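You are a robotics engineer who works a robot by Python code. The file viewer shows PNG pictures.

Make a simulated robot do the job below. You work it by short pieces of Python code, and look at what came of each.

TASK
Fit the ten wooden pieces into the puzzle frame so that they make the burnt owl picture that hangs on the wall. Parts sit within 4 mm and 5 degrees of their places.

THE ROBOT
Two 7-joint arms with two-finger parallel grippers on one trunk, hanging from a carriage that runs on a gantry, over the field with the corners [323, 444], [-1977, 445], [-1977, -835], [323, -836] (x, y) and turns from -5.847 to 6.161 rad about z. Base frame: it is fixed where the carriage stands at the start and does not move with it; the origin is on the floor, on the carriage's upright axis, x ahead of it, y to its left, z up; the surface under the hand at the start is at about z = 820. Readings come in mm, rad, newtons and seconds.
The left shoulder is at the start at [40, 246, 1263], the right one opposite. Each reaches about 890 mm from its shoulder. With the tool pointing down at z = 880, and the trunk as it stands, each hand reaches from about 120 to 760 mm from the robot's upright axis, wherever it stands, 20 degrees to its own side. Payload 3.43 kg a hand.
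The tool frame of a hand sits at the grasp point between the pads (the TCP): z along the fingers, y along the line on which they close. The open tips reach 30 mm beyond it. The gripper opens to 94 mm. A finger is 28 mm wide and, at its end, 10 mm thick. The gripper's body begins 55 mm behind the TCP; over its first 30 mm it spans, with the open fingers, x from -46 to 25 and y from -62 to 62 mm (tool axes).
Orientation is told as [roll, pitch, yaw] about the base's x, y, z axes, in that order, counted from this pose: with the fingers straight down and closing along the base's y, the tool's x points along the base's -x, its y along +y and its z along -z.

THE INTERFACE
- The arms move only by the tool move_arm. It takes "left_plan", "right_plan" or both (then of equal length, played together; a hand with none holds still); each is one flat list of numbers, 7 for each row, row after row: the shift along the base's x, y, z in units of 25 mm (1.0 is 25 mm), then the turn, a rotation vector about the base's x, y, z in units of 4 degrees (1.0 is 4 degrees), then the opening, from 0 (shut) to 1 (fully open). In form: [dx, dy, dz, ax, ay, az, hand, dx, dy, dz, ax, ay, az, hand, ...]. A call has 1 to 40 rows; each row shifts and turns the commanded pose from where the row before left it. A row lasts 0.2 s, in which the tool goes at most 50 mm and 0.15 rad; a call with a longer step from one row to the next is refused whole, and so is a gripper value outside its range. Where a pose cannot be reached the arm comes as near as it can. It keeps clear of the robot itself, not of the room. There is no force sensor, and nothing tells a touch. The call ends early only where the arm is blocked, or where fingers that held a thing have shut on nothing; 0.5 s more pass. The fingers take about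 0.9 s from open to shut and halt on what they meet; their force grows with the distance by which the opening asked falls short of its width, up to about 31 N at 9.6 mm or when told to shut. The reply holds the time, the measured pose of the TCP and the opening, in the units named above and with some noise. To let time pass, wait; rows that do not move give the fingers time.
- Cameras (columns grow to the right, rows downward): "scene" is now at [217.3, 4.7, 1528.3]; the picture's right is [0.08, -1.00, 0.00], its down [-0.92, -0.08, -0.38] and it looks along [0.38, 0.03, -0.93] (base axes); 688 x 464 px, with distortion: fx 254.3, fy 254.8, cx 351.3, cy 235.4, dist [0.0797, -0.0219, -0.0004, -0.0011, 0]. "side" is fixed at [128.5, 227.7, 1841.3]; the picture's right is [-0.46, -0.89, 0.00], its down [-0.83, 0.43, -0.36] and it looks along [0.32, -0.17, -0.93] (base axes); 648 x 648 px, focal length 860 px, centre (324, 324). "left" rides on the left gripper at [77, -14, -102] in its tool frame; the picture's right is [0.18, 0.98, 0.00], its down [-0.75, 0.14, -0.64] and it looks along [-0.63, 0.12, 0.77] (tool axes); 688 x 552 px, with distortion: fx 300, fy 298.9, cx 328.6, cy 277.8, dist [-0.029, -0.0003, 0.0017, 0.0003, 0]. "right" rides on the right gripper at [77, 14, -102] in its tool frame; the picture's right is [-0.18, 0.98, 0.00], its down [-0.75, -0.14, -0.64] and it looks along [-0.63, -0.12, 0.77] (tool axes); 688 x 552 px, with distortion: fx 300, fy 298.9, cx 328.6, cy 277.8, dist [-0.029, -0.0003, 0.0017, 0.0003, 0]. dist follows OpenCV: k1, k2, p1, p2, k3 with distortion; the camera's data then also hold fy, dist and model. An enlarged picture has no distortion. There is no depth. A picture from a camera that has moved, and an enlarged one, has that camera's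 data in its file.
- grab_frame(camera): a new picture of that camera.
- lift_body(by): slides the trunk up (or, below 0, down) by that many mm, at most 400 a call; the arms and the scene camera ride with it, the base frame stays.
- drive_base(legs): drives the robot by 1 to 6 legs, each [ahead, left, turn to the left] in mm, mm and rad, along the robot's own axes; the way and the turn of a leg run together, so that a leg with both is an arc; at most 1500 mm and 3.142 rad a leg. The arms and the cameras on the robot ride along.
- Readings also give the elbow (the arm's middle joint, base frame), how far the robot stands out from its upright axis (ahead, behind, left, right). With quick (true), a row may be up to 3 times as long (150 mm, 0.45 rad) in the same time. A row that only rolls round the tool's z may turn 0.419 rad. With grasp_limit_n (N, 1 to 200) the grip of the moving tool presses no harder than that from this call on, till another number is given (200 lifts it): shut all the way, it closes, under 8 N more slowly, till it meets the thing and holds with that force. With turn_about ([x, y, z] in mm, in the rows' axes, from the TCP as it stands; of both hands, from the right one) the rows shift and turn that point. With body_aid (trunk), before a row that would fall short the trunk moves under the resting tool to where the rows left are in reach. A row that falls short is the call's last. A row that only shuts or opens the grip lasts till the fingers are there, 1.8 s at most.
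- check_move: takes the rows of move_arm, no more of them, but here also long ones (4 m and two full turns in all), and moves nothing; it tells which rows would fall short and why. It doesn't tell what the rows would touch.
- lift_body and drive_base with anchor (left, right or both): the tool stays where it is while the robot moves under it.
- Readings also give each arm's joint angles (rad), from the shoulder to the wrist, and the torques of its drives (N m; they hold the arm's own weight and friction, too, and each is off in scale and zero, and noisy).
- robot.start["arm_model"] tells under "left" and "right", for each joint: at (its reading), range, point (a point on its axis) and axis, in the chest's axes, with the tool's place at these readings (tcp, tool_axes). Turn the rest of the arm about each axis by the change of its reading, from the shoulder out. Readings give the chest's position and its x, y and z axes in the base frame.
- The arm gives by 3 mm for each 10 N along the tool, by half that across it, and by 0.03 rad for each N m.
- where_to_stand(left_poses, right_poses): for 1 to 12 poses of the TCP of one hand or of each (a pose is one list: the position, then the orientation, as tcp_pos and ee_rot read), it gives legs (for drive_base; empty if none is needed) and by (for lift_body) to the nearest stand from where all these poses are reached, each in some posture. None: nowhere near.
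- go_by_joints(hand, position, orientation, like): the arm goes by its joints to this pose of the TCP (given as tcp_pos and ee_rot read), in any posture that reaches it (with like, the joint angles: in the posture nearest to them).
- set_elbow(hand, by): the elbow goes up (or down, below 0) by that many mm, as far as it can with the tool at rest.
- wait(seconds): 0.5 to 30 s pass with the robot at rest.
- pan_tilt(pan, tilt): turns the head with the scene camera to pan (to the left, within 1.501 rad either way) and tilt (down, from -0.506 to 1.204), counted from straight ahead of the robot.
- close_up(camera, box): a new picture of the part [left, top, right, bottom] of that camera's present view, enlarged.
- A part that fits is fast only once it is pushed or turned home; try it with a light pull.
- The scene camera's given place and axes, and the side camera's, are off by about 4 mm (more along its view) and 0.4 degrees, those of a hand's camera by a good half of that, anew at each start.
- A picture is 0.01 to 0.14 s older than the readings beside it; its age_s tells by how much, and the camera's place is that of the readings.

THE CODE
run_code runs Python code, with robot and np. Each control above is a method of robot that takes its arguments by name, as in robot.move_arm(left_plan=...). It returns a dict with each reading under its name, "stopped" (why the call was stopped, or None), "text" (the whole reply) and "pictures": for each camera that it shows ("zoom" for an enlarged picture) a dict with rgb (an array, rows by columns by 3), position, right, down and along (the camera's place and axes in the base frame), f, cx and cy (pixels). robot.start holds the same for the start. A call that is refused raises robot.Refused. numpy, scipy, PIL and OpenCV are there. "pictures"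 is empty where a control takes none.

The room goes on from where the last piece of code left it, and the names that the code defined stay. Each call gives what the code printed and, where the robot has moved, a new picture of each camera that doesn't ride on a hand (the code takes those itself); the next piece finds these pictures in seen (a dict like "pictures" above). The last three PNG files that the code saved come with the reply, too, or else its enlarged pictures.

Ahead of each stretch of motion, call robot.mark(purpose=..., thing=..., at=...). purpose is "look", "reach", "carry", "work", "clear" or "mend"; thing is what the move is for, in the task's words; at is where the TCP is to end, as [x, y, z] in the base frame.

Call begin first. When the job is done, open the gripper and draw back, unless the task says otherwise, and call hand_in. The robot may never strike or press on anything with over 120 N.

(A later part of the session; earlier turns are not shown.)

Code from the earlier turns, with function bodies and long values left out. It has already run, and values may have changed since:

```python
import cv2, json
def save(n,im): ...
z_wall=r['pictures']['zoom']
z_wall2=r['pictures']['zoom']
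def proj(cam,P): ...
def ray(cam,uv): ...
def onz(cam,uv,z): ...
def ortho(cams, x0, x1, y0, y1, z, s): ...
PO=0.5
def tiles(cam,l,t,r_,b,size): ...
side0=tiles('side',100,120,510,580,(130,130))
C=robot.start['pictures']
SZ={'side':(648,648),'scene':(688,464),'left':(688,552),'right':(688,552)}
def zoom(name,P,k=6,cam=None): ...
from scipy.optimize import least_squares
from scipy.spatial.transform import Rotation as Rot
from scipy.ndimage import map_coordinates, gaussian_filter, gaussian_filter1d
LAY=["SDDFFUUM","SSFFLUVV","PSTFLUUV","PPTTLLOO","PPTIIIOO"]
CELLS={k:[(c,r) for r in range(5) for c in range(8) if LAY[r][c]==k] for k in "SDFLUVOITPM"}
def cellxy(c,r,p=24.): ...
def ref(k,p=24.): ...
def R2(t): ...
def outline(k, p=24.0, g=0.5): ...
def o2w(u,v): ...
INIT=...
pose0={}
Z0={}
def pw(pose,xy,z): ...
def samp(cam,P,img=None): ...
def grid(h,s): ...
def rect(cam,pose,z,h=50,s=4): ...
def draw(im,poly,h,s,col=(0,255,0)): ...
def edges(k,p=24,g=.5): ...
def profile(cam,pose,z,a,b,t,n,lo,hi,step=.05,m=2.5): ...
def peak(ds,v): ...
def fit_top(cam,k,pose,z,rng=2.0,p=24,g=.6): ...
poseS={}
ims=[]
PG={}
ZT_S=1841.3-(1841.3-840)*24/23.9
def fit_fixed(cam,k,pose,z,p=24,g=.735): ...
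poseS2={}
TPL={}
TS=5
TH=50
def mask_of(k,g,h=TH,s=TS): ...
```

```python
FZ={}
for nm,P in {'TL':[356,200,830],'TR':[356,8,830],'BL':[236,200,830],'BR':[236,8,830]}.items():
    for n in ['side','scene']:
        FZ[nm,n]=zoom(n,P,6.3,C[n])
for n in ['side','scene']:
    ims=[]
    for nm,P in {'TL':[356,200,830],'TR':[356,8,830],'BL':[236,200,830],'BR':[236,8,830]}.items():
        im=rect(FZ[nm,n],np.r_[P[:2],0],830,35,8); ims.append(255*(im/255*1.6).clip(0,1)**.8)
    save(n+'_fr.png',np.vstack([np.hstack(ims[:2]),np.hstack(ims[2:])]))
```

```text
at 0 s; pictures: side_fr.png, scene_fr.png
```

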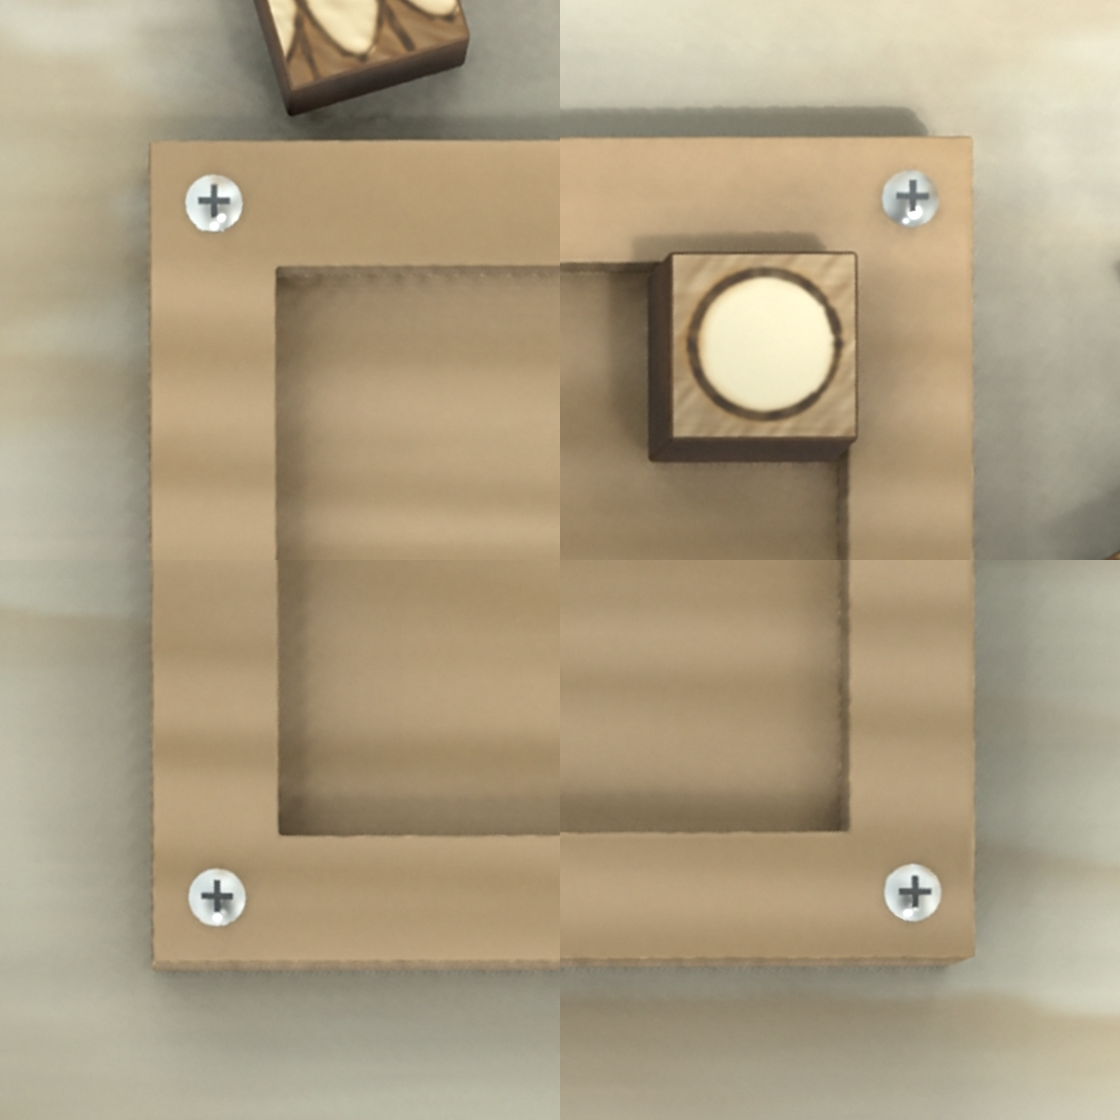

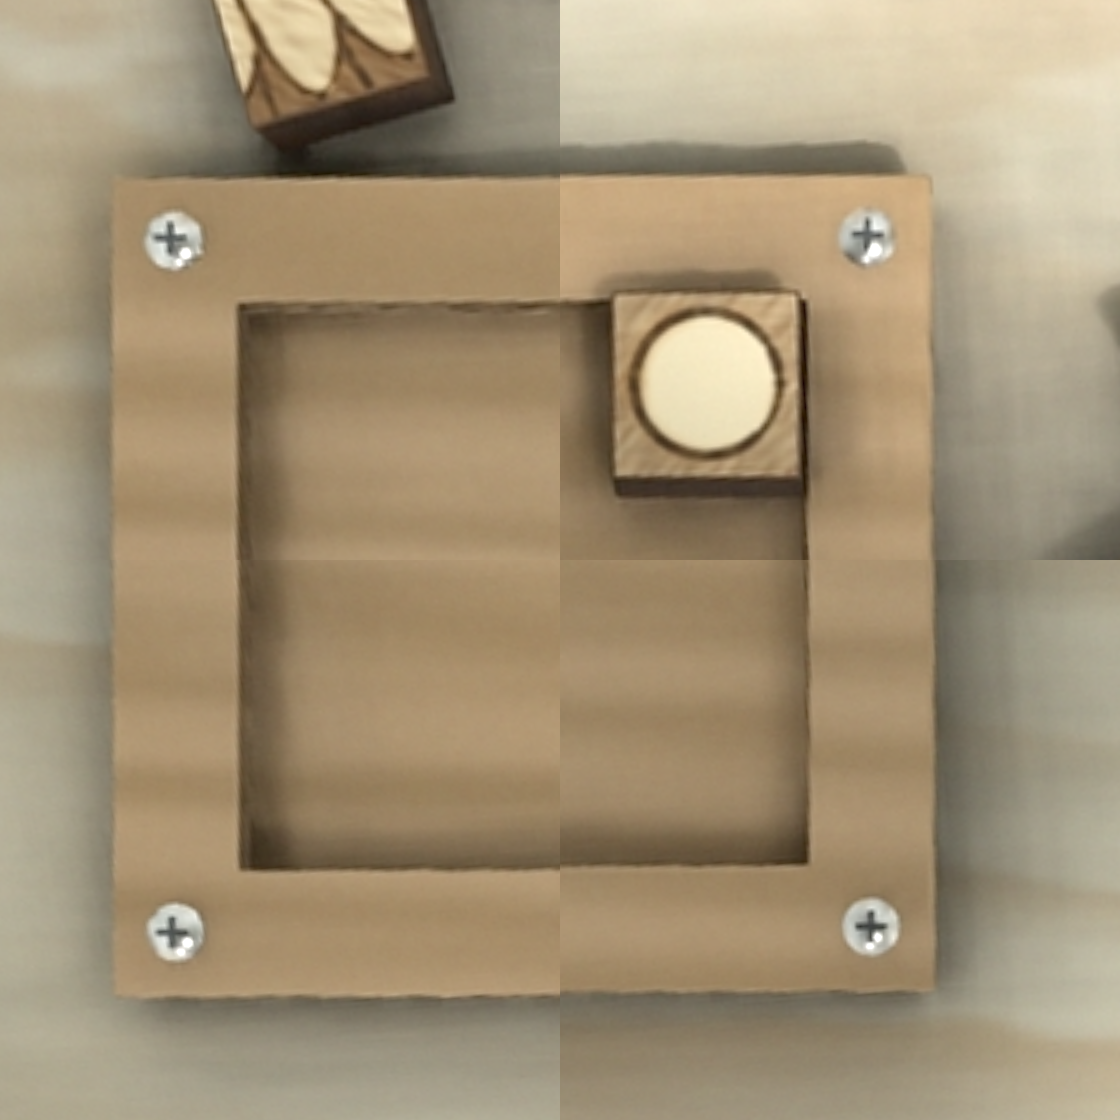

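```python
a=robot.close_up(camera='side',box=[440,0,640,200])['pictures']['zoom']
b=robot.close_up(camera='scene',box=[80,0,260,120])['pictures']['zoom']
c=robot.close_up(camera='scene',box=[400,90,610,232])['pictures']['zoom']
GZ=[a,b,c]
for n,z in zip('abc',GZ): save(n+'.png',255*(cv2.resize(z['rgb'],None,fx=1.5,fy=1.5,interpolation=cv2.INTER_CUBIC)/255.)**.6)
```

```text
at 0 s; pictures: a.png, b.png, c.png
```

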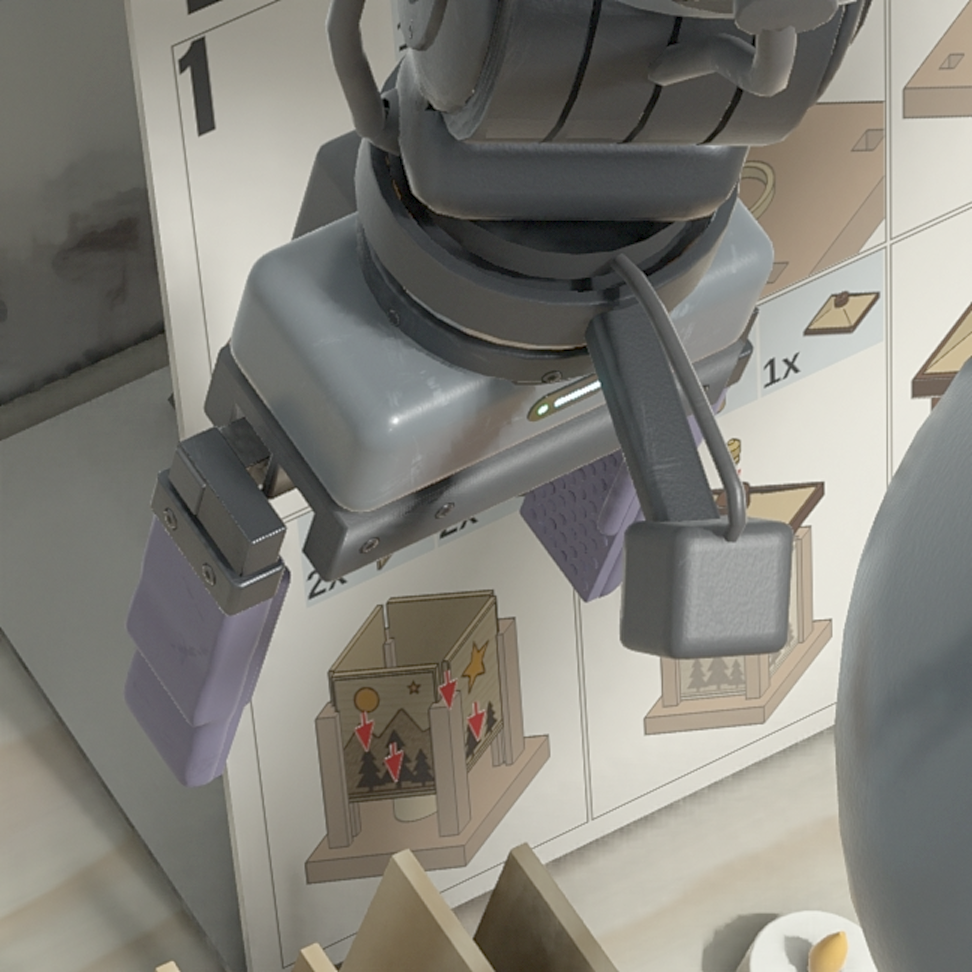

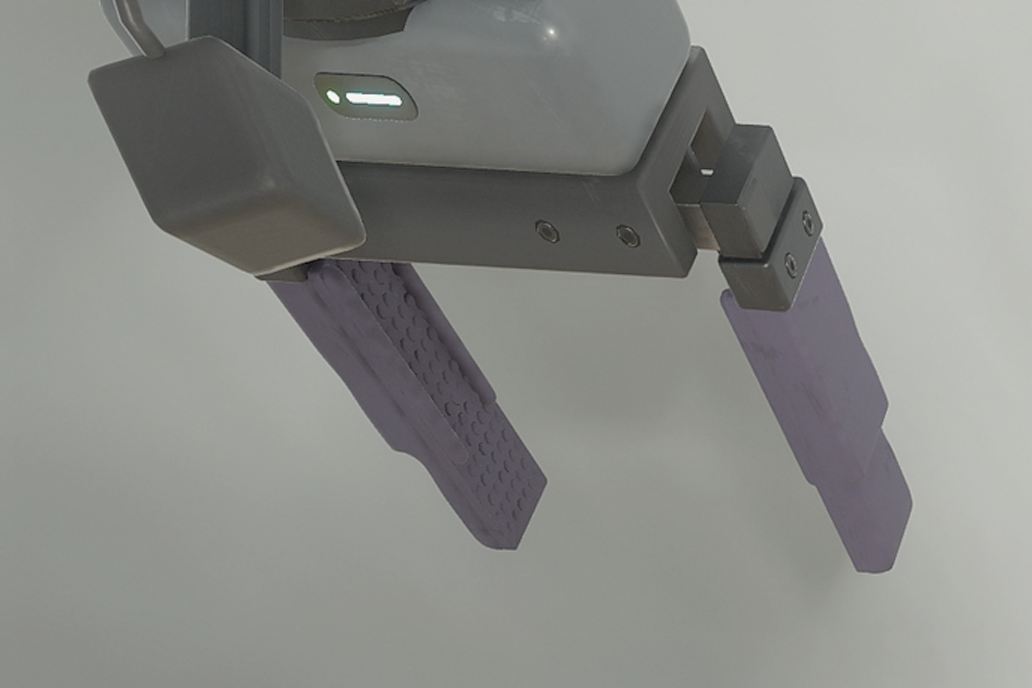

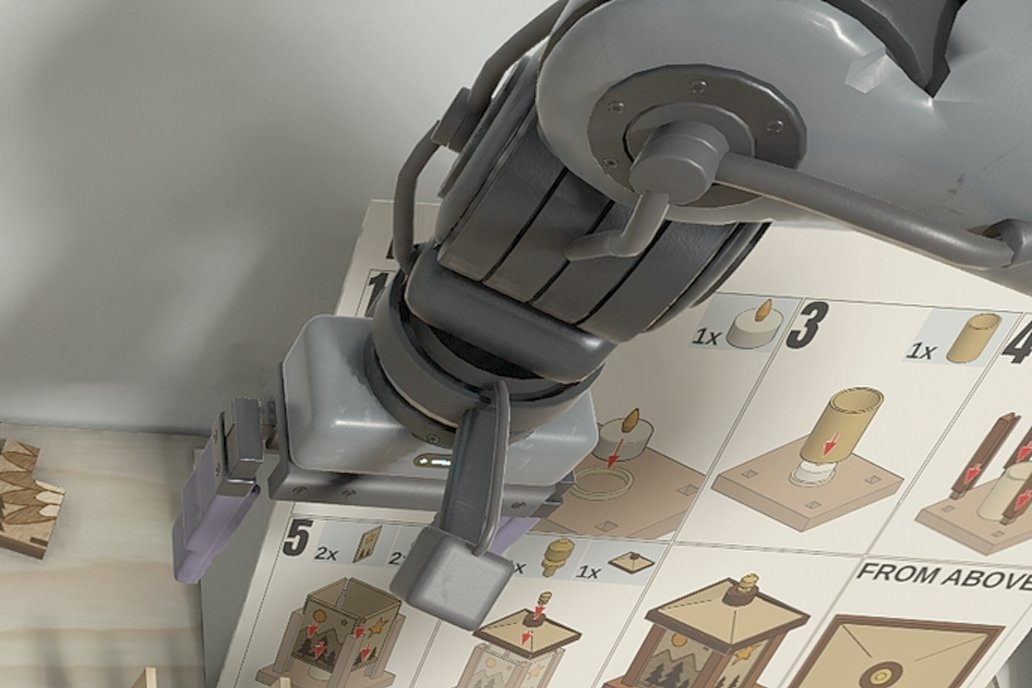

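```python
R0=np.diag([-1.,1,-1])
def Rtool(rpy): return Rot.from_euler('xyz',rpy).as_matrix()@R0
st=robot.start
def toolpose(r,h): return np.array(r[h+'_tcp_pos'],float),Rtool(r[h+'_ee_rot'])
def camR(c): return np.stack([c['right'],c['down'],c['along']],1)
ims=[]; FING={}
for h in ['left','right']:
    p,R=toolpose(st,h)
    print(h,R.T@(C[h]['position']-p)); print((R.T@camR(C[h])).T.round(4))
    for sy in (-1,1):
        z=zoom(h,p+R@[0,sy*47,12],4,C[h]); FING[h,sy]=z
        xs=np.arange(-20,20,.125); zs=np.arange(-25,40,.125); Zg,Xg=np.meshgrid(zs,xs,indexing='ij')
        P=np.stack([Xg,np.full_like(Xg,sy*47),Zg],-1)@R.T+p
        im=(255*(samp(z,P)/255)**.7).astype(np.uint8).copy()
        for zz in range(-20,40,10): cv2.line(im,(0,(zz+25)*8),(20,(zz+25)*8),(255,0,0),1)
        cv2.line(im,(0,55*8),(320,55*8),(255,0,0),1); cv2.line(im,(160,400),(160,520),(255,0,0),1)
        ims.append(im)
save('a.png',np.hstack(ims))
save('b.png',np.vstack([np.hstack([FING[h,s]['rgb'] for s in (-1,1)]) for h in ['left','right']]))
for i in range(4):
    c=robot.grab_frame(camera='left')['pictures']['left']; print(c['position'],c['right'],c['along'])
```

```text
left [  77.18040667  -15.9755294  -101.87059088]
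[[ 0.185   0.9827  0.0018]
 [-0.7548  0.1433 -0.64  ]
 [-0.6292  0.1171  0.7683]]
right [  76.    11.4 -103.7]
[[-1.830e-01  9.831e-01 -5.000e-04]
 [-7.534e-01 -1.406e-01 -6.424e-01]
 [-6.316e-01 -1.172e-01  7.664e-01]]
[ 487.1  246.3 1352.8] [-0.184   0.9829 -0.0012] [ 0.6309  0.1172 -0.7669]
[ 487.1  246.3 1352.8] [-0.184   0.9829 -0.0012] [ 0.6309  0.1172 -0.7669]
[ 487.1  246.3 1352.8] [-0.184   0.9829 -0.0012] [ 0.6309  0.1172 -0.7669]
[ 487.1  246.3 1352.8] [-0.184   0.9829 -0.0012] [ 0.6309  0.1172 -0.7669]
at 0 s; pictures: a.png, b.png
```

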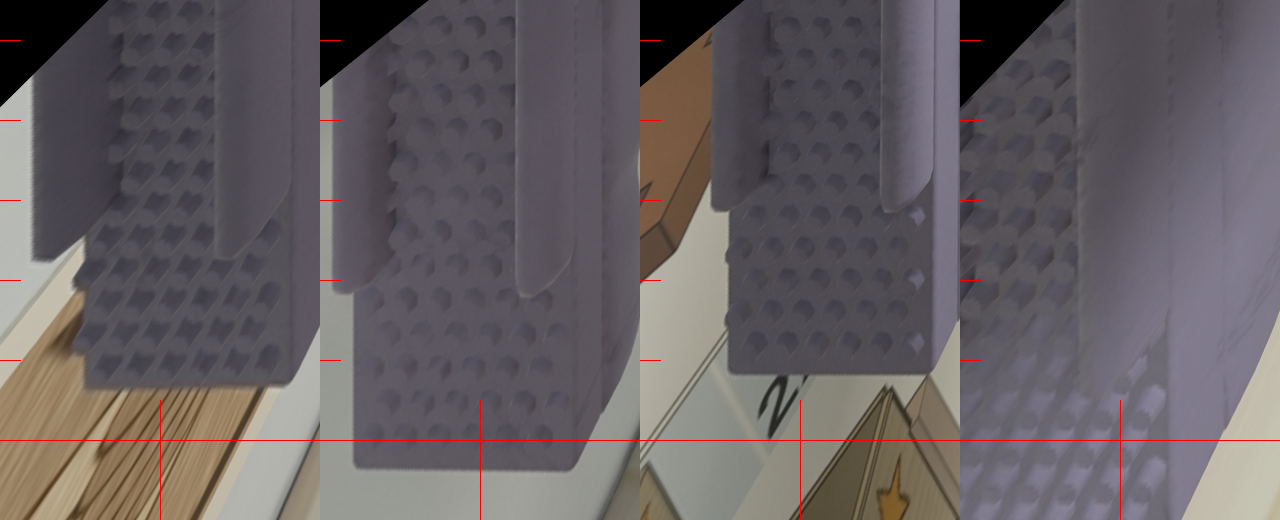

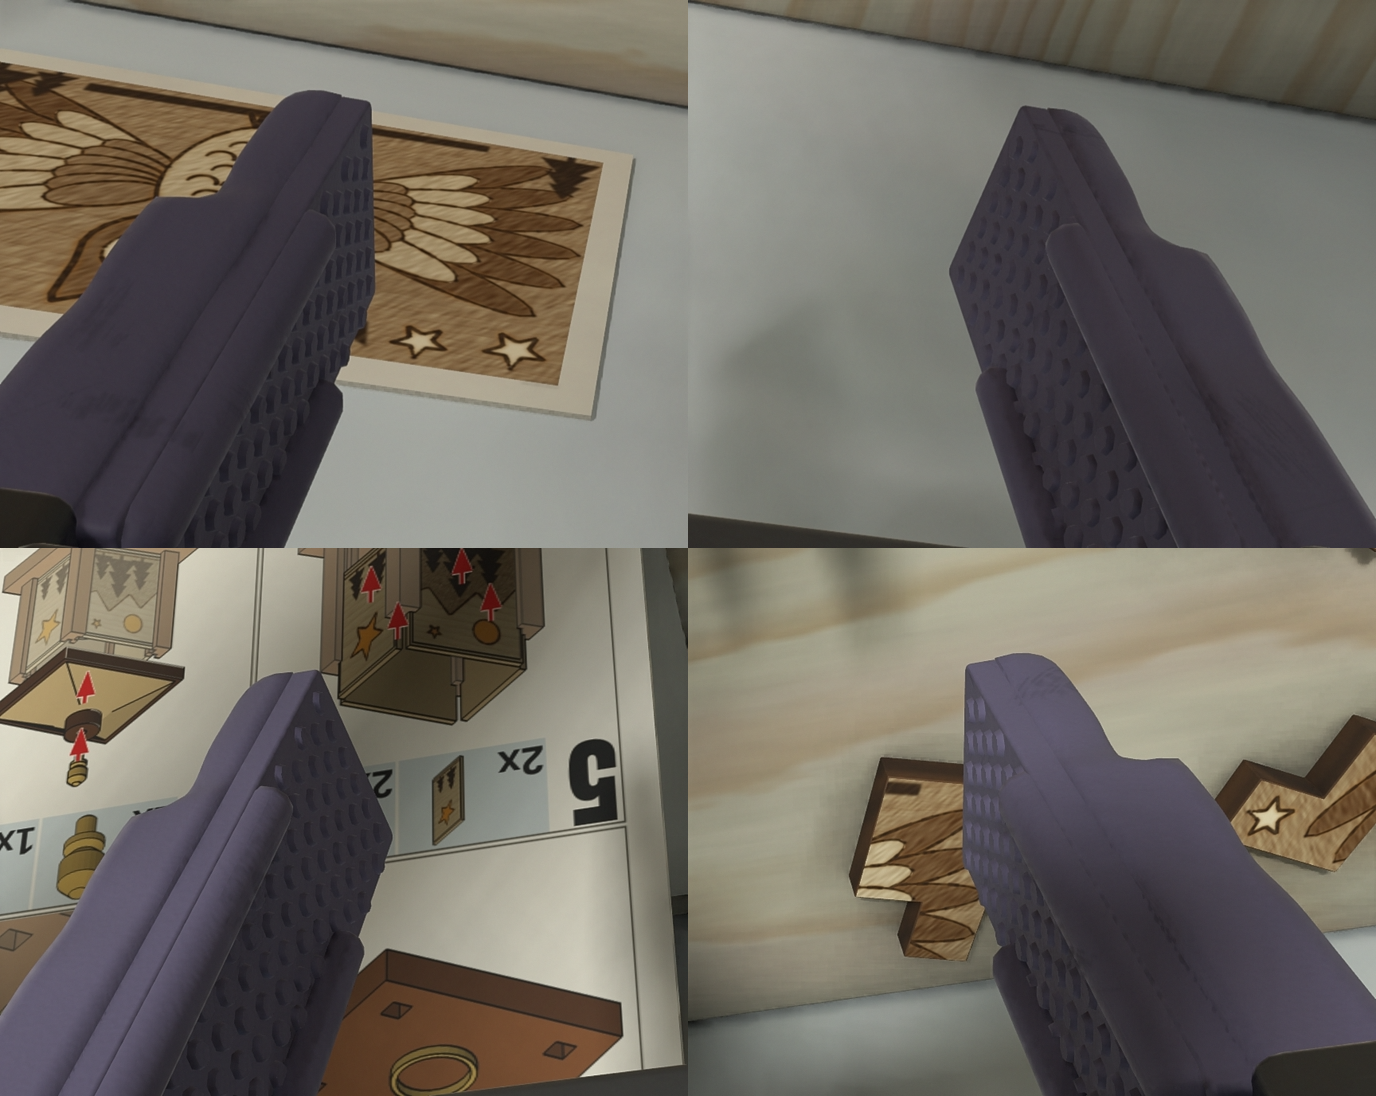

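```python
def T4(R,p): T=np.eye(4); T[:3,:3]=R; T[:3,3]=p; return T
def Tp(pose,z): return T4(Rot.from_euler('z',pose[2]).as_matrix(),[pose[0],pose[1],z])
def Tv(v): return T4(Rot.from_rotvec(v[3:]).as_matrix(),v[:3])
def ap(T,P): return np.asarray(P,float)@T[:3,:3].T+T[:3,3]
def x3(xy,z=0): xy=np.asarray(xy,float); return np.concatenate([xy,np.full(xy.shape[:-1]+(1,),float(z))],-1)
def camT(c):
    U,_,Vt=np.linalg.svd(camR(c)); return T4(U@Vt,c['position'])
def withT(c,T):
    d=dict(c); d['position']=T[:3,3]; d['right'],d['down'],d['along']=T[:3,0],T[:3,1],T[:3,2]; return d
inv=np.linalg.inv
GR=grid(TH,TS)
def gray(im): return np.log(im[...,0]*.45+im[...,1]*.45+im[...,2]*.1+25)
def bp(g,m,s1,s2):
    m=m.astype(np.float32); g=g.astype(np.float32)
    f=lambda s: cv2.GaussianBlur(g*m,(0,0),s)/np.maximum(cv2.GaussianBlur(m,(0,0),s),1e-4)
    d=(f(s1)-f(s2))*m
    return d/np.sqrt((d**2).sum()/max(m.sum(),1)+1e-9)
MASK={k:mask_of(k,1.3) for k in TPL}
def valid(im):
    b=cv2.GaussianBlur(im,(0,0),1.5)
    v=((b[...,0]>b[...,2]*1.08)&(im.sum(-1)>0)).astype(np.uint8)
    v=cv2.morphologyEx(v,cv2.MORPH_CLOSE,np.ones((5,5),np.uint8))
    return cv2.erode(v,np.ones((9,9),np.uint8))
def coarse(cam,k,T,rng=12,angs=(0,)):
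    s=2; best=(-9,)
    m=cv2.resize(MASK[k],None,fx=s/TS,fy=s/TS,interpolation=cv2.INTER_NEAREST).astype(np.float32)
    t=cv2.resize(bp(gray(TPL[k]),MASK[k],2.5,12),None,fx=s/TS,fy=s/TS,interpolation=cv2.INTER_AREA)*m
    G=x3(grid(TH+rng,s))
    for a in angs:
        Ta=T@Tp([0,0,np.radians(a)],0); g=gray(samp(cam,ap(Ta,G))).astype(np.float32)
        g=cv2.GaussianBlur(g,(0,0),1)-cv2.GaussianBlur(g,(0,0),5)
        r=cv2.matchTemplate(g,t,cv2.TM_CCORR)/np.sqrt(cv2.matchTemplate(g*g,m,cv2.TM_CCORR)*(t*t).sum()+1e-6)
        i,j=np.unravel_index(r.argmax(),r.shape)
        if r.max()>best[0]: best=(r.max(),Ta@Tp([rng-i/s,rng-j/s,0],0))
    return best
def fine(cam,k,T,dof=(0,1,2,3,4,5),sig=(4,4,2.5,2.5,1.3,1.3,1.3)):
    T=T.copy(); G=x3(GR); dof=list(dof); tg=gray(TPL[k])
    ppm=cam['f']/np.linalg.norm(T[:3,3]-cam['position'])
    img=cam['rgb'].astype(np.float32)
    if ppm>5.5: img=cv2.GaussianBlur(img,(0,0),0.6*np.sqrt((ppm/5)**2-1))
    for s1 in sig:
        im=samp(cam,ap(T,G),img); m=MASK[k]*valid(im)
        if m.sum()<3000: return T,0,m
        a=bp(gray(im),m,s1,s1*5); t=bp(tg,m,s1,s1*5)
        gi,gj=np.gradient((a+t)/2); me=cv2.erode(m,np.ones((3,3),np.uint8))>0
        gx,gy=-gi[me]*TS,-gj[me]*TS; P=G[me]; c=ap(inv(T),cam['position']); d=P-c
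        gz=-(gx*d[:,0]+gy*d[:,1])/d[:,2]; g3=np.stack([gx,gy,gz],1)
        J=np.concatenate([g3,np.cross(P,g3)],1)[:,dof]; e=(t-a)[me]
        w=1/np.sqrt(1+(e/(2*np.median(abs(e))*1.5+1e-6))**2)
        dx=np.zeros(6); dx[dof]=np.linalg.lstsq(J*w[:,None],e*w,rcond=None)[0]
        T=T@Tv(dx)
    return T,float(np.corrcoef(a[me],t[me])[0,1]),m
def ctrl(k,m):
    pts=np.array([cellxy(c,r)-ref(k)+[dx,dy] for c,r in CELLS[k] for dx in(-6,6) for dy in(-6,6)])
    mb=cv2.blur(m.astype(np.float32),(41,41)); ij=((TH-pts)*TS).astype(int)
    return pts[mb[ij[:,0],ij[:,1]]>.6]
OBS=[]
for (k,n),cam in Z0.items():
    T=Tp(poseS2[k],ZT_S+(3 if k=='M' else 0))
    sc,T=coarse(cam,k,T,14); T,cc,m=fine(cam,k,T,dof=(0,1,2,5))
    pts=ctrl(k,m); print(k,n,round(sc,2),round(cc,3),T[:3,3].round(2),np.degrees(np.arctan2(T[1,0],T[0,0])).round(2),len(pts))
    if cc>.85: OBS.append(dict(k=k,ep=0,name=n,cam={a:b for a,b in cam.items() if a!='rgb'},pts=x3(pts),uv=proj(cam,ap(T,x3(pts))),view=n+'0'))
```

```text
S side 0.92 1.0 [660.3   20.63 835.81] -117.09 16
S scene 0.86 0.995 [656.23  25.15 829.76] -117.25 16
S left 0.86 0.999 [659.9   16.59 831.03] -117.03 16
S right 0.9 0.998 [656.4   15.28 835.03] -117.36 16
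D side 0.9 1.0 [441.91 -13.8  835.81] 66.19 8
D scene 0.86 0.998 [438.51  -9.47 829.34] 66.23 8
F side 0.92 1.0 [330.03 -64.19 835.81] -59.96 20
F scene 0.91 0.998 [326.34 -60.12 831.41] -59.95 20
L side 0.95 1.0 [541.07 -16.   835.81] 43.72 16
L scene 0.92 0.997 [536.91 -11.49 830.58] 43.71 16
L left 0.88 1.0 [540.84 -20.24 830.7 ] 43.79 16
L right 0.93 0.997 [537.62 -21.23 834.8 ] 43.64 16
U side 0.88 1.0 [413.37 172.01 835.81] -73.38 20
U scene 0.83 0.998 [409.43 176.39 832.34] -73.43 20
V side 0.88 1.0 [605.51 129.13 835.81] 0.88 12
V scene 0.85 0.993 [602.36 133.97 828.96] 0.73 12
V left 0.84 0.999 [604.96 125.17 831.22] 0.95 12
V right 0.87 0.997 [602.16 123.59 835.35] 0.69 12
O side 0.98 1.0 [379.76 303.44 835.81] 21.92 16
O scene 0.95 0.997 [375.67 307.67 833.29] 21.85 16
I side 0.97 1.0 [571.55 252.9  835.81] 16.21 12
I scene 0.96 0.996 [567.28 257.26 832.04] 16.01 12
I left 0.95 1.0 [570.77 248.89 831.46] 16.28 12
T side 0.92 1.0 [515.33 154.74 835.81] 153.94 16
T scene 0.9 0.997 [511.83 159.54 830.06] 153.92 16
T left 0.84 0.999 [514.83 150.6  830.87] 154.03 16
P side 0.95 1.0 [ 658.56 -113.78  835.81] -15.67 20
P scene 0.91 0.993 [ 656.28 -109.7   825.99] -15.73 20
P left 0.91 0.999 [ 658.33 -117.65  831.27] -15.63 20
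P right 0.76 0.998 [ 655.01 -118.53  833.57] -15.83 14
M side 0.89 1.0 [345.89  19.35 838.81] 0.14 4
M scene 0.84 0.999 [341.63  24.58 836.85] 0.14 4
at 0 s; pictures: none, as the robot has not moved
```

```python
FC={('left',-1):[(371,100),(375,292)],('left',1):[(334,106),(261,271)],('right',-1):[(320,122),(392,297)],('right',1):[(279,115),(276,317)]}
rows=[]
for key,pts in FC.items():
    col=[]
    for u,v in pts:
        im=FING[key]['rgb'][v-25:v+25,u-25:u+25]
        col.append(255*(cv2.resize(im,None,fx=7,fy=7,interpolation=cv2.INTER_CUBIC)/255.)**.7)
    rows.append(np.vstack(col))
save('a.png',np.hstack(rows))
```

```text
at 0 s; pictures: a.png
```

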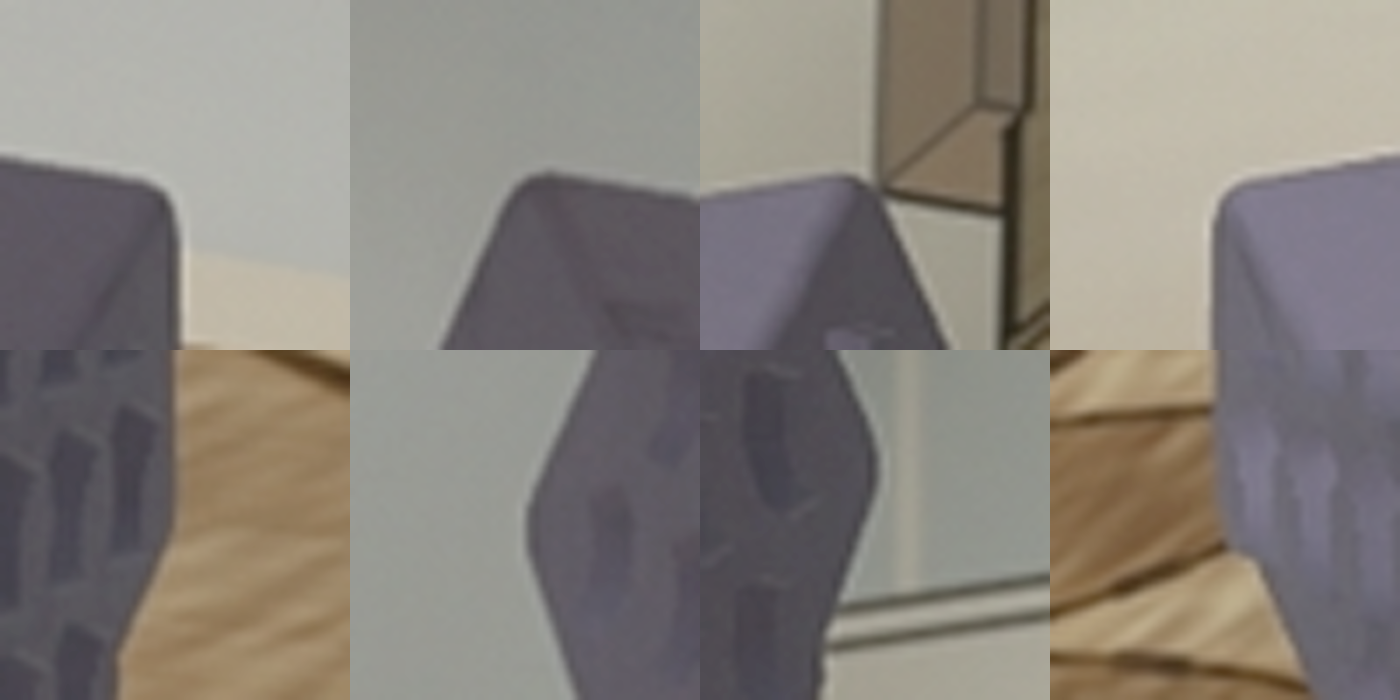

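```python
FC={('left',-1):[(371.4,101.4),(375,293.4)],('left',1):[(334.3,105),(260.9,270)],('right',-1):[(318.7,121.6),(393,288.6)],('right',1):[(277.6,116.7),(274.9,315.6)]}
def nomX(h):
    sy=-1 if h=='left' else 1
    al=np.array([-.631,-sy*.1172,.7669]); al/=np.linalg.norm(al)
    r=np.cross(al,[0,0,1.]); r/=np.linalg.norm(r); d=np.cross(al,r)
    return T4(np.stack([r,d,al],1),[77,14*sy,-102])
print(nomX('left').T.round(4))
def fres(x):
    out=[]
    for i,h in enumerate(['left','right']):
        X=nomX(h)@Tv(x[6*i:6*i+6])
        for sy in(-1,1):
            P=np.array([[x[12],sy*x[13],30],[-x[12],sy*x[13],30]])
            out+=list(((proj(withT(FING[h,sy],X),P)-FC[h,sy])/.7).ravel())
        out+=list(x[6*i:6*i+3]/2.5)+list(x[6*i+3:6*i+6]/.004)
    return np.r_[out,(x[12]-13.75)/.5,(x[13]-48)/2]
s=least_squares(fres,np.r_[np.zeros(12),13.75,48]); print(s.x.round(4),s.fun.round(1))
for i,h in enumerate(['left','right']): print((nomX(h)@Tv(s.x[6*i:6*i+6]))[:3,3])
KS=list("SDFLUVOITPM"); CN=['side','scene','left','right']
def unpack(x):
    E={n:Tv(x[6*i:6*i+6]) for i,n in enumerate(CN)}
    P={k:Tp(x[26+3*i:29+3*i],x[25] if k=='M' else x[24]) for i,k in enumerate(KS)}
    return E,P
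def res(x):
    E,P=unpack(x); out=[]
    for o in OBS:
        c=withT(o['cam'],camT(o['cam'])@E[o['name']])
        out.append(((proj(c,ap(P[o['k']],o['pts']))-o['uv'])/.4).ravel())
    for i,n in enumerate(CN):
        f=1 if i<2 else .55
        out.append(x[6*i:6*i+6]/(f*np.array([3,3,5,.005,.005,.005])))
    return np.concatenate(out)
x0=np.r_[np.zeros(24),834,838,np.concatenate([poseS2[k] for k in KS])]
s=least_squares(res,x0,x_scale='jac'); E,PW=unpack(s.x); print(np.std(s.fun)); print(s.x[:24].reshape(4,6).round(4)); print(s.x[24:26])
for i,k in enumerate(KS): print(k,s.x[26+3*i:28+3*i].round(2),np.degrees(s.x[28+3*i]).round(2))
def cor(c,n): return withT(c,camT(c)@E[n])
zt=s.x[24]
WZ=[zoom('side',[700,-170,850],3.5,C['side']),zoom('scene',[600,-170,850],4,C['scene'])]
save('a.png',WZ[0]['rgb']); save('b.png',WZ[1]['rgb'])
save('c.png',ortho([cor(c,'side') for c in side0+WZ[:1]],540,760,-240,200,zt-14,3))
```

```text
[[   0.1826    0.9832   -0.        0.    ]
 [  -0.754     0.14     -0.6418    0.    ]
 [  -0.631     0.1172    0.7669    0.    ]
 [  77.      -14.     -102.        1.    ]]
[-3.83800e-01 -1.19960e+00 -5.89800e-01 -2.80000e-03 -2.00000e-04
  2.20000e-03  1.85760e+00  9.11900e-01 -1.79500e-01  2.90000e-03
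 -5.20000e-03 -5.80000e-03  1.36146e+01  4.70629e+01] [-0.1 -0.3  0.6  0.2  0.5 -1.3 -1.1  1.6 -0.2 -0.5 -0.2 -0.7 -0.1  0.6
 -0.6 -1.1  0.2  1.6  0.6  2.8 -0.2 -3.5  0.7  0.4 -0.1  0.7 -1.3 -1.5
 -0.3 -0.5]
[  78.20656381  -14.61441859 -101.68244136]
[  76.08643045   15.71970514 -102.7228674 ]
0.31643801990336046
[[ 2.4110e+00 -8.8330e-01  3.1672e+00 -2.4000e-03  2.5000e-03 -0.0000e+00]
 [ 3.6352e+00  3.0188e+00 -1.1262e+00  5.3000e-03  7.0000e-03 -1.3000e-03]
 [ 2.1290e-01  2.8790e-01 -9.2390e-01  2.8000e-03 -1.5000e-03  1.6000e-03]
 [ 1.8998e+00  3.9150e-01  8.5770e-01  1.1000e-03 -3.4000e-03 -4.2000e-03]]
[831.96618029 839.70236671]
S [657.44  16.17] -117.14
D [439.29 -18.21] 66.17
F [327.41 -68.67] -59.99
L [538.37 -20.43] 43.71
U [410.89 167.71] -73.42
V [602.81 124.7 ] 0.79
O [377.36 299.2 ] 21.87
I [568.95 248.48] 16.16
T [512.75 150.37] 153.91
P [ 655.66 -118.24] -15.71
M [342.32  15.97] 0.11
at 0 s; pictures: a.png, b.png, c.png
```

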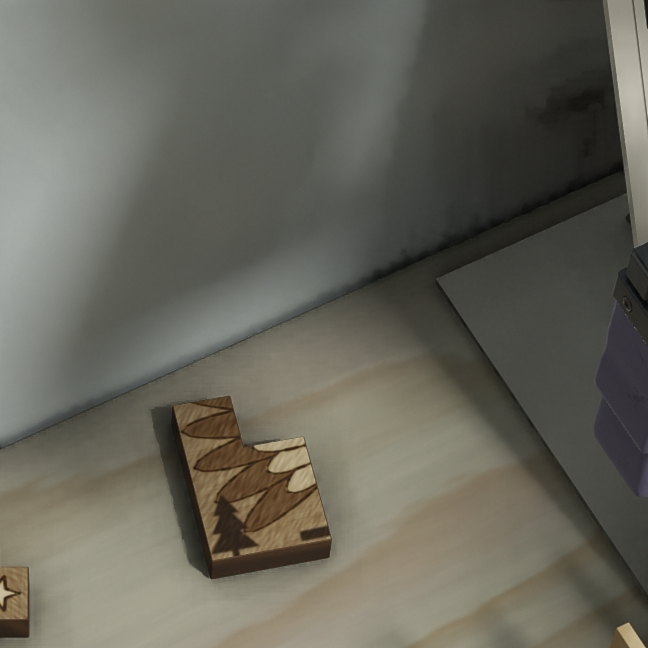

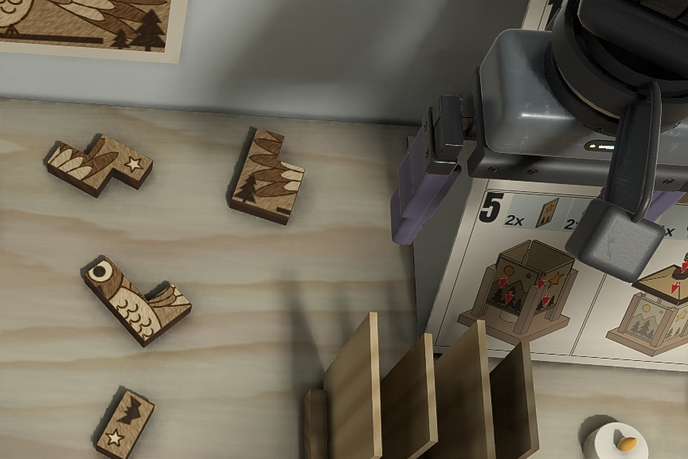

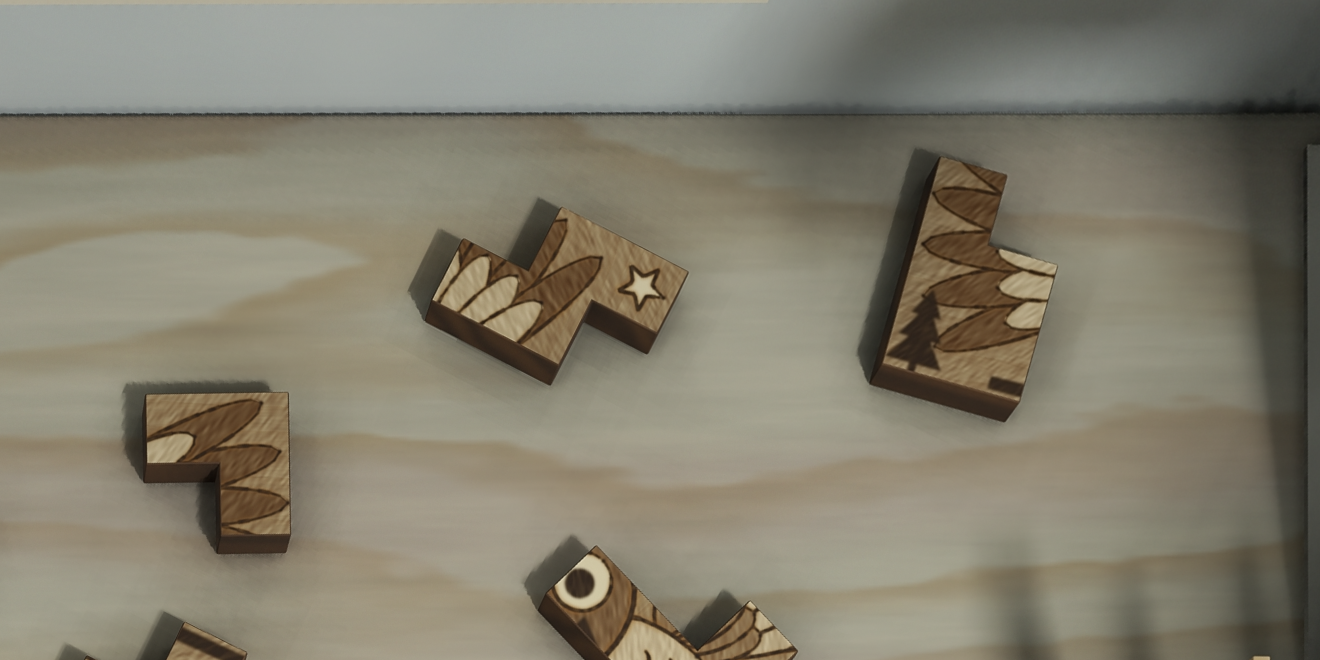

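```python
def tri(*obs):
    A=np.zeros((3,3)); b=np.zeros(3); L=[]
    for c,uv in obs:
        d=ray(c,uv)[0]; d/=np.linalg.norm(d); M=np.eye(3)-np.outer(d,d); A+=M; b+=M@c['position']; L.append((M,c['position']))
    P=np.linalg.solve(A,b); return P.round(1),round(max(np.linalg.norm(M@(P-p)) for M,p in L),1)
for a,b in [((587,71),(640,112)),((602,309),(603,370)),((107,528),(126,337))]:
    print('wallpic',tri((cor(z_wall,'side'),a),(cor(z_wall2,'scene'),b)))
sd,scn=cor(C['side'],'side'),cor(C['scene'],'scene')
print('panel far',tri((sd,(473,198)),(cor(WZ[1],'scene'),(373,313))))
print('panel near',tri((sd,(515,262)),(scn,(426,265))))
print('board top',tri((cor(GZ[2],'scene'),(371/1.5,200/1.5)),(sd,(465,-10))))
print('board foot',onz(sd,(490,205),818))
for yy in (-235,-230): 
    d=ray(cor(GZ[2],'scene'),(371/1.5,200/1.5))[0]; p=scn['position']; print(p+d*(yy-p[1])/d[1])
print('posts',onz(sd,[(500,333),(556,425)],830))
AM=robot.start['arm_model']
def fk(h,q,chest=None,allp=False):
    m=AM[h]; T=np.eye(4); pts=[]
    for i in range(7):
        a=np.array(m['axis'][i]); a=a/np.linalg.norm(a); p=np.array(m['point'][i]); pts.append(ap(T,p))
        R=Rot.from_rotvec(a*(q[i]-m['at'][i])).as_matrix(); T=T@T4(R,p-R@p)
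    T=T@T4(np.array(m['tool_axes']).T,m['tcp'])
    ch=np.array([0,0,1263.3]) if chest is None else np.array(chest)
    T[:3,3]+=ch
    return (T,np.array(pts)+ch) if allp else T
def Ttool(p,yaw,tilt=0): return T4(Rot.from_euler('z',yaw).as_matrix()@Rot.from_euler('y',tilt).as_matrix()@R0,p)
def pose6(T): return list(T[:3,3])+list(Rot.from_matrix(T[:3,:3]@R0.T).as_euler('xyz'))
for h in ['left','right']:
    for k in KS:
        p=PW[k][:3,3]+[0,0,22]
        r=robot.where_to_stand(**{h+'_poses':[pose6(Ttool(p,-1.5 if h=='left' else 1.5))]})
        print(h,k,r.get('legs'),r.get('by'))
print(r['text'])
```

```text
wallpic (array([ 722.1,  -38.8, 1063.9]), np.float64(0.1))
wallpic (array([723.3, -39.9, 876.8]), np.float64(0.0))
wallpic (array([721.7, 240.6, 878.3]), np.float64(0.1))
panel far (array([ 494.8, -169.2,  933.8]), np.float64(0.6))
panel near (array([ 399. , -168.7,  934.5]), np.float64(1.5))
board top (array([ 655.5, -226.3, 1094.7]), np.float64(1.5))
board foot [[ 522.6205117  -234.78497932  818.        ]]
[ 670.29096147 -235.         1081.27608883]
[ 660.62435129 -230.         1090.75244949]
posts [[ 357.47783849 -145.63310582  830.        ]
 [ 225.76155999 -143.14887113  830.        ]]
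left S [[150.0, -75.0, 0.0]] 0.0
left D [] 0.0
left F [] 0.0
left L [[75.0, 0.0, 0.0]] 0.0
left U [] 0.0
left V [[75.0, 0.0, 0.0]] 0.0
left O [] 0.0
left I [] -100.0
left T [] 0.0
left P [[150.0, -150.0, 0.0]] 0.0
left M [] 0.0
right S [[150.0, 75.0, 0.0]] 0.0
right D [] 0.0
right F [] 0.0
right L [] -100.0
right U [[0.0, 75.0, 0.0]] 0.0
right V [[150.0, 75.0, 0.0]] 0.0
right O [[0.0, 150.0, 0.0]] 0.0
right I [[150.0, 150.0, 0.0]] 0.0
right T [[75.0, 75.0, 0.0]] 0.0
right P [[150.0, 0.0, 0.0]] 0.0
right M [] 0.0
legs: []
by: 0.0
at 0 s; pictures: scene, side
```

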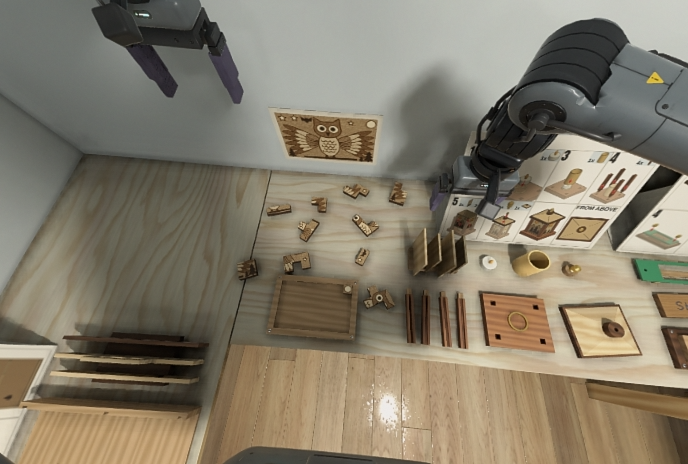

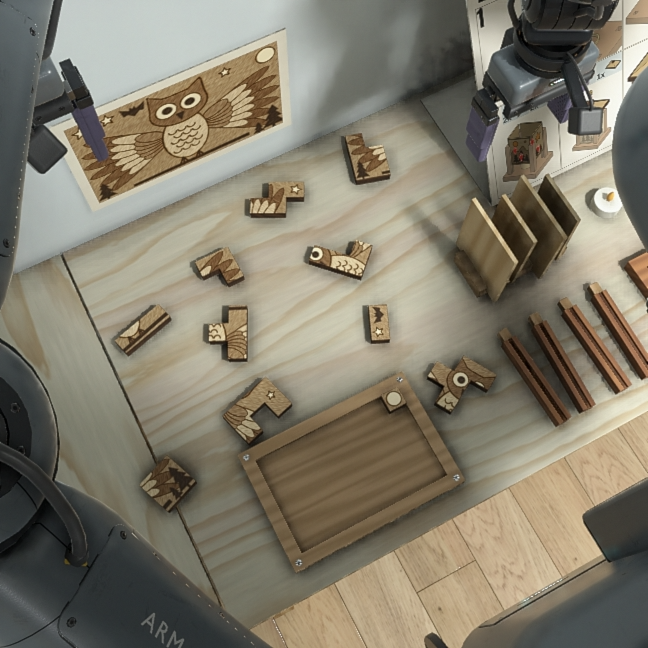

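```python
LIM=np.array(AM['left']['range'])
for h in AM:
    AM[h]['A']=np.array([np.array(a)/np.linalg.norm(a) for a in AM[h]['axis']]); AM[h]['P']=np.array(AM[h]['point'])
    U,_,Vt=np.linalg.svd(np.array(AM[h]['tool_axes']).T); AM[h]['T0']=T4(U@Vt,AM[h]['tcp'])
def rod(a,t):
    K=np.array([[0,-a[2],a[1]],[a[2],0,-a[0]],[-a[1],a[0],0]]); return np.eye(3)+np.sin(t)*K+(1-np.cos(t))*K@K
def fkj(h,q,ch):
    m=AM[h]; R=np.eye(3); t=np.array(ch,float); P=[];A=[]
    for i in range(7):
        P.append(R@m['P'][i]+t); A.append(R@m['A'][i]); Ri=rod(m['A'][i],q[i]-m['at'][i]); t=t+R@(m['P'][i]-Ri@m['P'][i]); R=R@Ri
    T=T4(R,t)@m['T0']; P=np.array(P);A=np.array(A)
    return T,np.vstack([np.cross(A,T[:3,3]-P).T/300,A.T]),P
def ik(h,Tg,ch,q,it=40):
    q=np.array(q,float)
    for _ in range(it):
        T,J,P=fkj(h,q,ch); e=np.r_[(Tg[:3,3]-T[:3,3])/300,cv2.Rodrigues(Tg[:3,:3]@T[:3,:3].T)[0].ravel()]
        if np.linalg.norm(e)<1e-3: return q,P
        dq=J.T@np.linalg.solve(J@J.T+1e-3*np.eye(6),e); dq*=min(1,.6/abs(dq).max())
        q=np.clip(q+dq,LIM[:,0]+.01,LIM[:,1]-.01)
    return None,None
FR=Tp([342.32-48,15.97+84,np.radians(.11)],838)
GRIP={'V':(6.5,1.27,'y',47.2),'U':(5.45,1,'x',71.2),'O':(6.5,3.5,'y',47.2),'L':(3.8,2,'x',71.2),'F':(2.8,1,'x',71.2),'I':(2.85,4,'x',23.2),'D':(.85,0,'x',23.2),'S':(-.2,.5,'x',47.2),'P':(.5,3.45,'y',47.2),'T':(2.5,3,'y',47.2)}
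def Tgoal(k): return FR@Tp([*ref(k),0],0)
def Tgrip(k,flip,depth=6):
    c,r,ax,w=GRIP[k]; xy=cellxy(c,r)-ref(k)
    return Ttool([*xy,30-depth],(np.pi/2 if ax=='x' else 0)+np.pi*flip)
def yawof(T): R=T[:3,:3]@R0.T; return np.arctan2(R[1,0],R[0,0])
rng=np.random.default_rng(0)
for h,p in [('left',[600,125,858]),('left',[310,50,862]),('left',[660,10,858]),('right',[660,10,858]),('right',[650,-118,858]),('right',[310,170,862])]:
    sols=[]
    for i in range(60):
        y=rng.uniform(-3,3)
        q,P=ik(h,Ttool(p,y),[110,30,1200],rng.uniform(LIM[:,0],LIM[:,1])*.8)
        if q is not None:
            sg=1 if h=='left' else -1
            sols.append(np.r_[P[3],q[:6],np.degrees((y-sg*q[6]+np.pi)%(2*np.pi)-np.pi)])
    sols=np.array(sols); sols=sols[np.argsort(sols[:,2])]
    print(h,p,len(sols)); np.set_printoptions(suppress=True,linewidth=160)
    print(sols[np.linspace(0,len(sols)-1,7).astype(int)].round(2))
```

```text
left [600, 125, 858] 9
[[ 472.77  376.48 1161.04    1.46    0.39   -1.64    1.57   -1.46   -0.1  -157.16]
 [ 472.77  376.48 1161.05    1.46    0.39   -1.64    1.57   -1.46   -0.1  -157.16]
 [ 472.77  376.48 1161.06    1.46    0.39   -1.64    1.57   -1.46   -0.1  -157.16]
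 [ 474.06  375.8  1171.41    1.49    0.39   -1.7     1.58   -1.42   -0.07 -157.97]
 [ 476.23  339.98 1272.5     1.85    0.26   -2.22    1.67   -0.98    0.21 -169.05]
 [ 474.5   329.51 1287.24    1.9     0.23   -2.3     1.68   -0.9     0.25 -171.36]
 [ 463.58  282.81 1331.8     2.05    0.07   -2.56    1.72   -0.59    0.35  179.39]]
left [310, 50, 862] 12
[[ 488.46  267.34 1166.55    1.49    0.06   -1.8     2.35   -1.46   -0.22  139.29]
 [ 488.46  267.34 1166.55    1.49    0.06   -1.8     2.35   -1.46   -0.22  139.29]
 [ 488.46  267.34 1166.56    1.49    0.06   -1.8     2.35   -1.46   -0.22  139.29]
 [ 488.47  267.33 1166.62    1.49    0.06   -1.8     2.35   -1.46   -0.22  139.28]
 [ 488.47  267.32 1166.63    1.49    0.06   -1.8     2.35   -1.46   -0.22  139.28]
 [ 488.47  267.32 1166.63    1.49    0.06   -1.8     2.35   -1.46   -0.22  139.28]
 [ 489.15  265.2  1175.35    1.52    0.06   -1.82    2.35   -1.42   -0.21  139.11]]
left [660, 10, 858] 11
[[ 350.6   169.45  946.79    0.58   -0.29   -0.38    1.3    -0.05   -1.94  -29.37]
 [ 354.76  176.14  947.39    0.59   -0.26   -0.46    1.3     0.16   -1.94  -21.2 ]
 [ 358.82  180.24  949.13    0.61   -0.24   -0.51    1.29    0.3    -1.95  -15.39]
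 [ 349.65  145.91  957.28    0.59   -0.38   -0.14    1.24   -0.63   -1.97  -53.04]
 [ 379.51  188.81  964.54    0.7    -0.2    -0.7     1.2     0.81   -1.99    5.68]
 [ 486.07  231.04 1172.31    1.5    -0.04   -1.73    0.98   -1.4     0.03 -148.98]
 [ 464.54  179.83 1286.74    1.92   -0.24   -2.56    1.25   -0.59    0.61  176.2 ]]
right [660, 10, 858] 10
[[ 345.11 -129.74  935.04    0.55   -0.23   -0.35    1.39    0.     -1.97   23.89]
 [ 355.04 -144.43  938.17    0.58   -0.17   -0.49    1.37    0.34   -1.98   10.63]
 [ 340.88 -106.49  940.62    0.54   -0.31   -0.16    1.36   -0.45   -1.99   41.52]
 [ 487.88 -213.69 1160.19    1.46    0.08   -1.63    1.08   -1.46   -0.07  147.28]
 [ 488.7  -200.05 1227.83    1.7     0.03   -2.08    1.21   -1.14    0.29  159.35]
 [ 476.16 -165.87 1282.69    1.89   -0.09   -2.44    1.32   -0.74    0.51  175.08]
 [ 469.68 -150.97 1296.45    1.94   -0.14   -2.56    1.34   -0.59    0.56 -179.04]]
right [650, -118, 858] 5
[[ 467.18 -332.82 1160.69    1.45    0.44   -1.62    1.39   -1.46   -0.09  143.96]
 [ 467.18 -332.82 1160.69    1.45    0.44   -1.62    1.39   -1.46   -0.09  143.96]
 [ 467.2  -332.78 1160.69    1.45    0.44   -1.62    1.39   -1.46   -0.09  143.95]
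 [ 467.19 -332.81 1160.71    1.45    0.44   -1.62    1.39   -1.46   -0.09  143.97]
 [ 467.19 -332.81 1160.71    1.45    0.44   -1.62    1.39   -1.46   -0.09  143.97]
 [ 467.23 -332.81 1161.02    1.45    0.44   -1.62    1.39   -1.46   -0.09  144.  ]
 [ 471.09 -328.66 1197.02    1.59    0.43   -1.84    1.43   -1.31    0.05  147.79]]
right [310, 170, 862] 8
[[ 455.8   -71.16 1165.35    1.48   -0.35   -1.74    1.83   -1.46   -0.12 -145.27]
 [ 455.76  -71.07 1165.39    1.48   -0.35   -1.74    1.83   -1.46   -0.12 -145.26]
 [ 455.8   -71.15 1165.4     1.48   -0.35   -1.74    1.83   -1.46   -0.12 -145.26]
 [ 455.78  -71.1  1165.4     1.48   -0.35   -1.74    1.83   -1.46   -0.12 -145.25]
 [ 455.8   -71.15 1165.41    1.48   -0.35   -1.74    1.83   -1.46   -0.12 -145.26]
 [ 455.8   -71.15 1165.41    1.48   -0.35   -1.74    1.83   -1.46   -0.12 -145.26]
 [ 453.83  -63.25 1206.75    1.62   -0.38   -1.82    1.85   -1.3    -0.03 -142.79]]
at 0 s; pictures: none, as the robot has not moved
```

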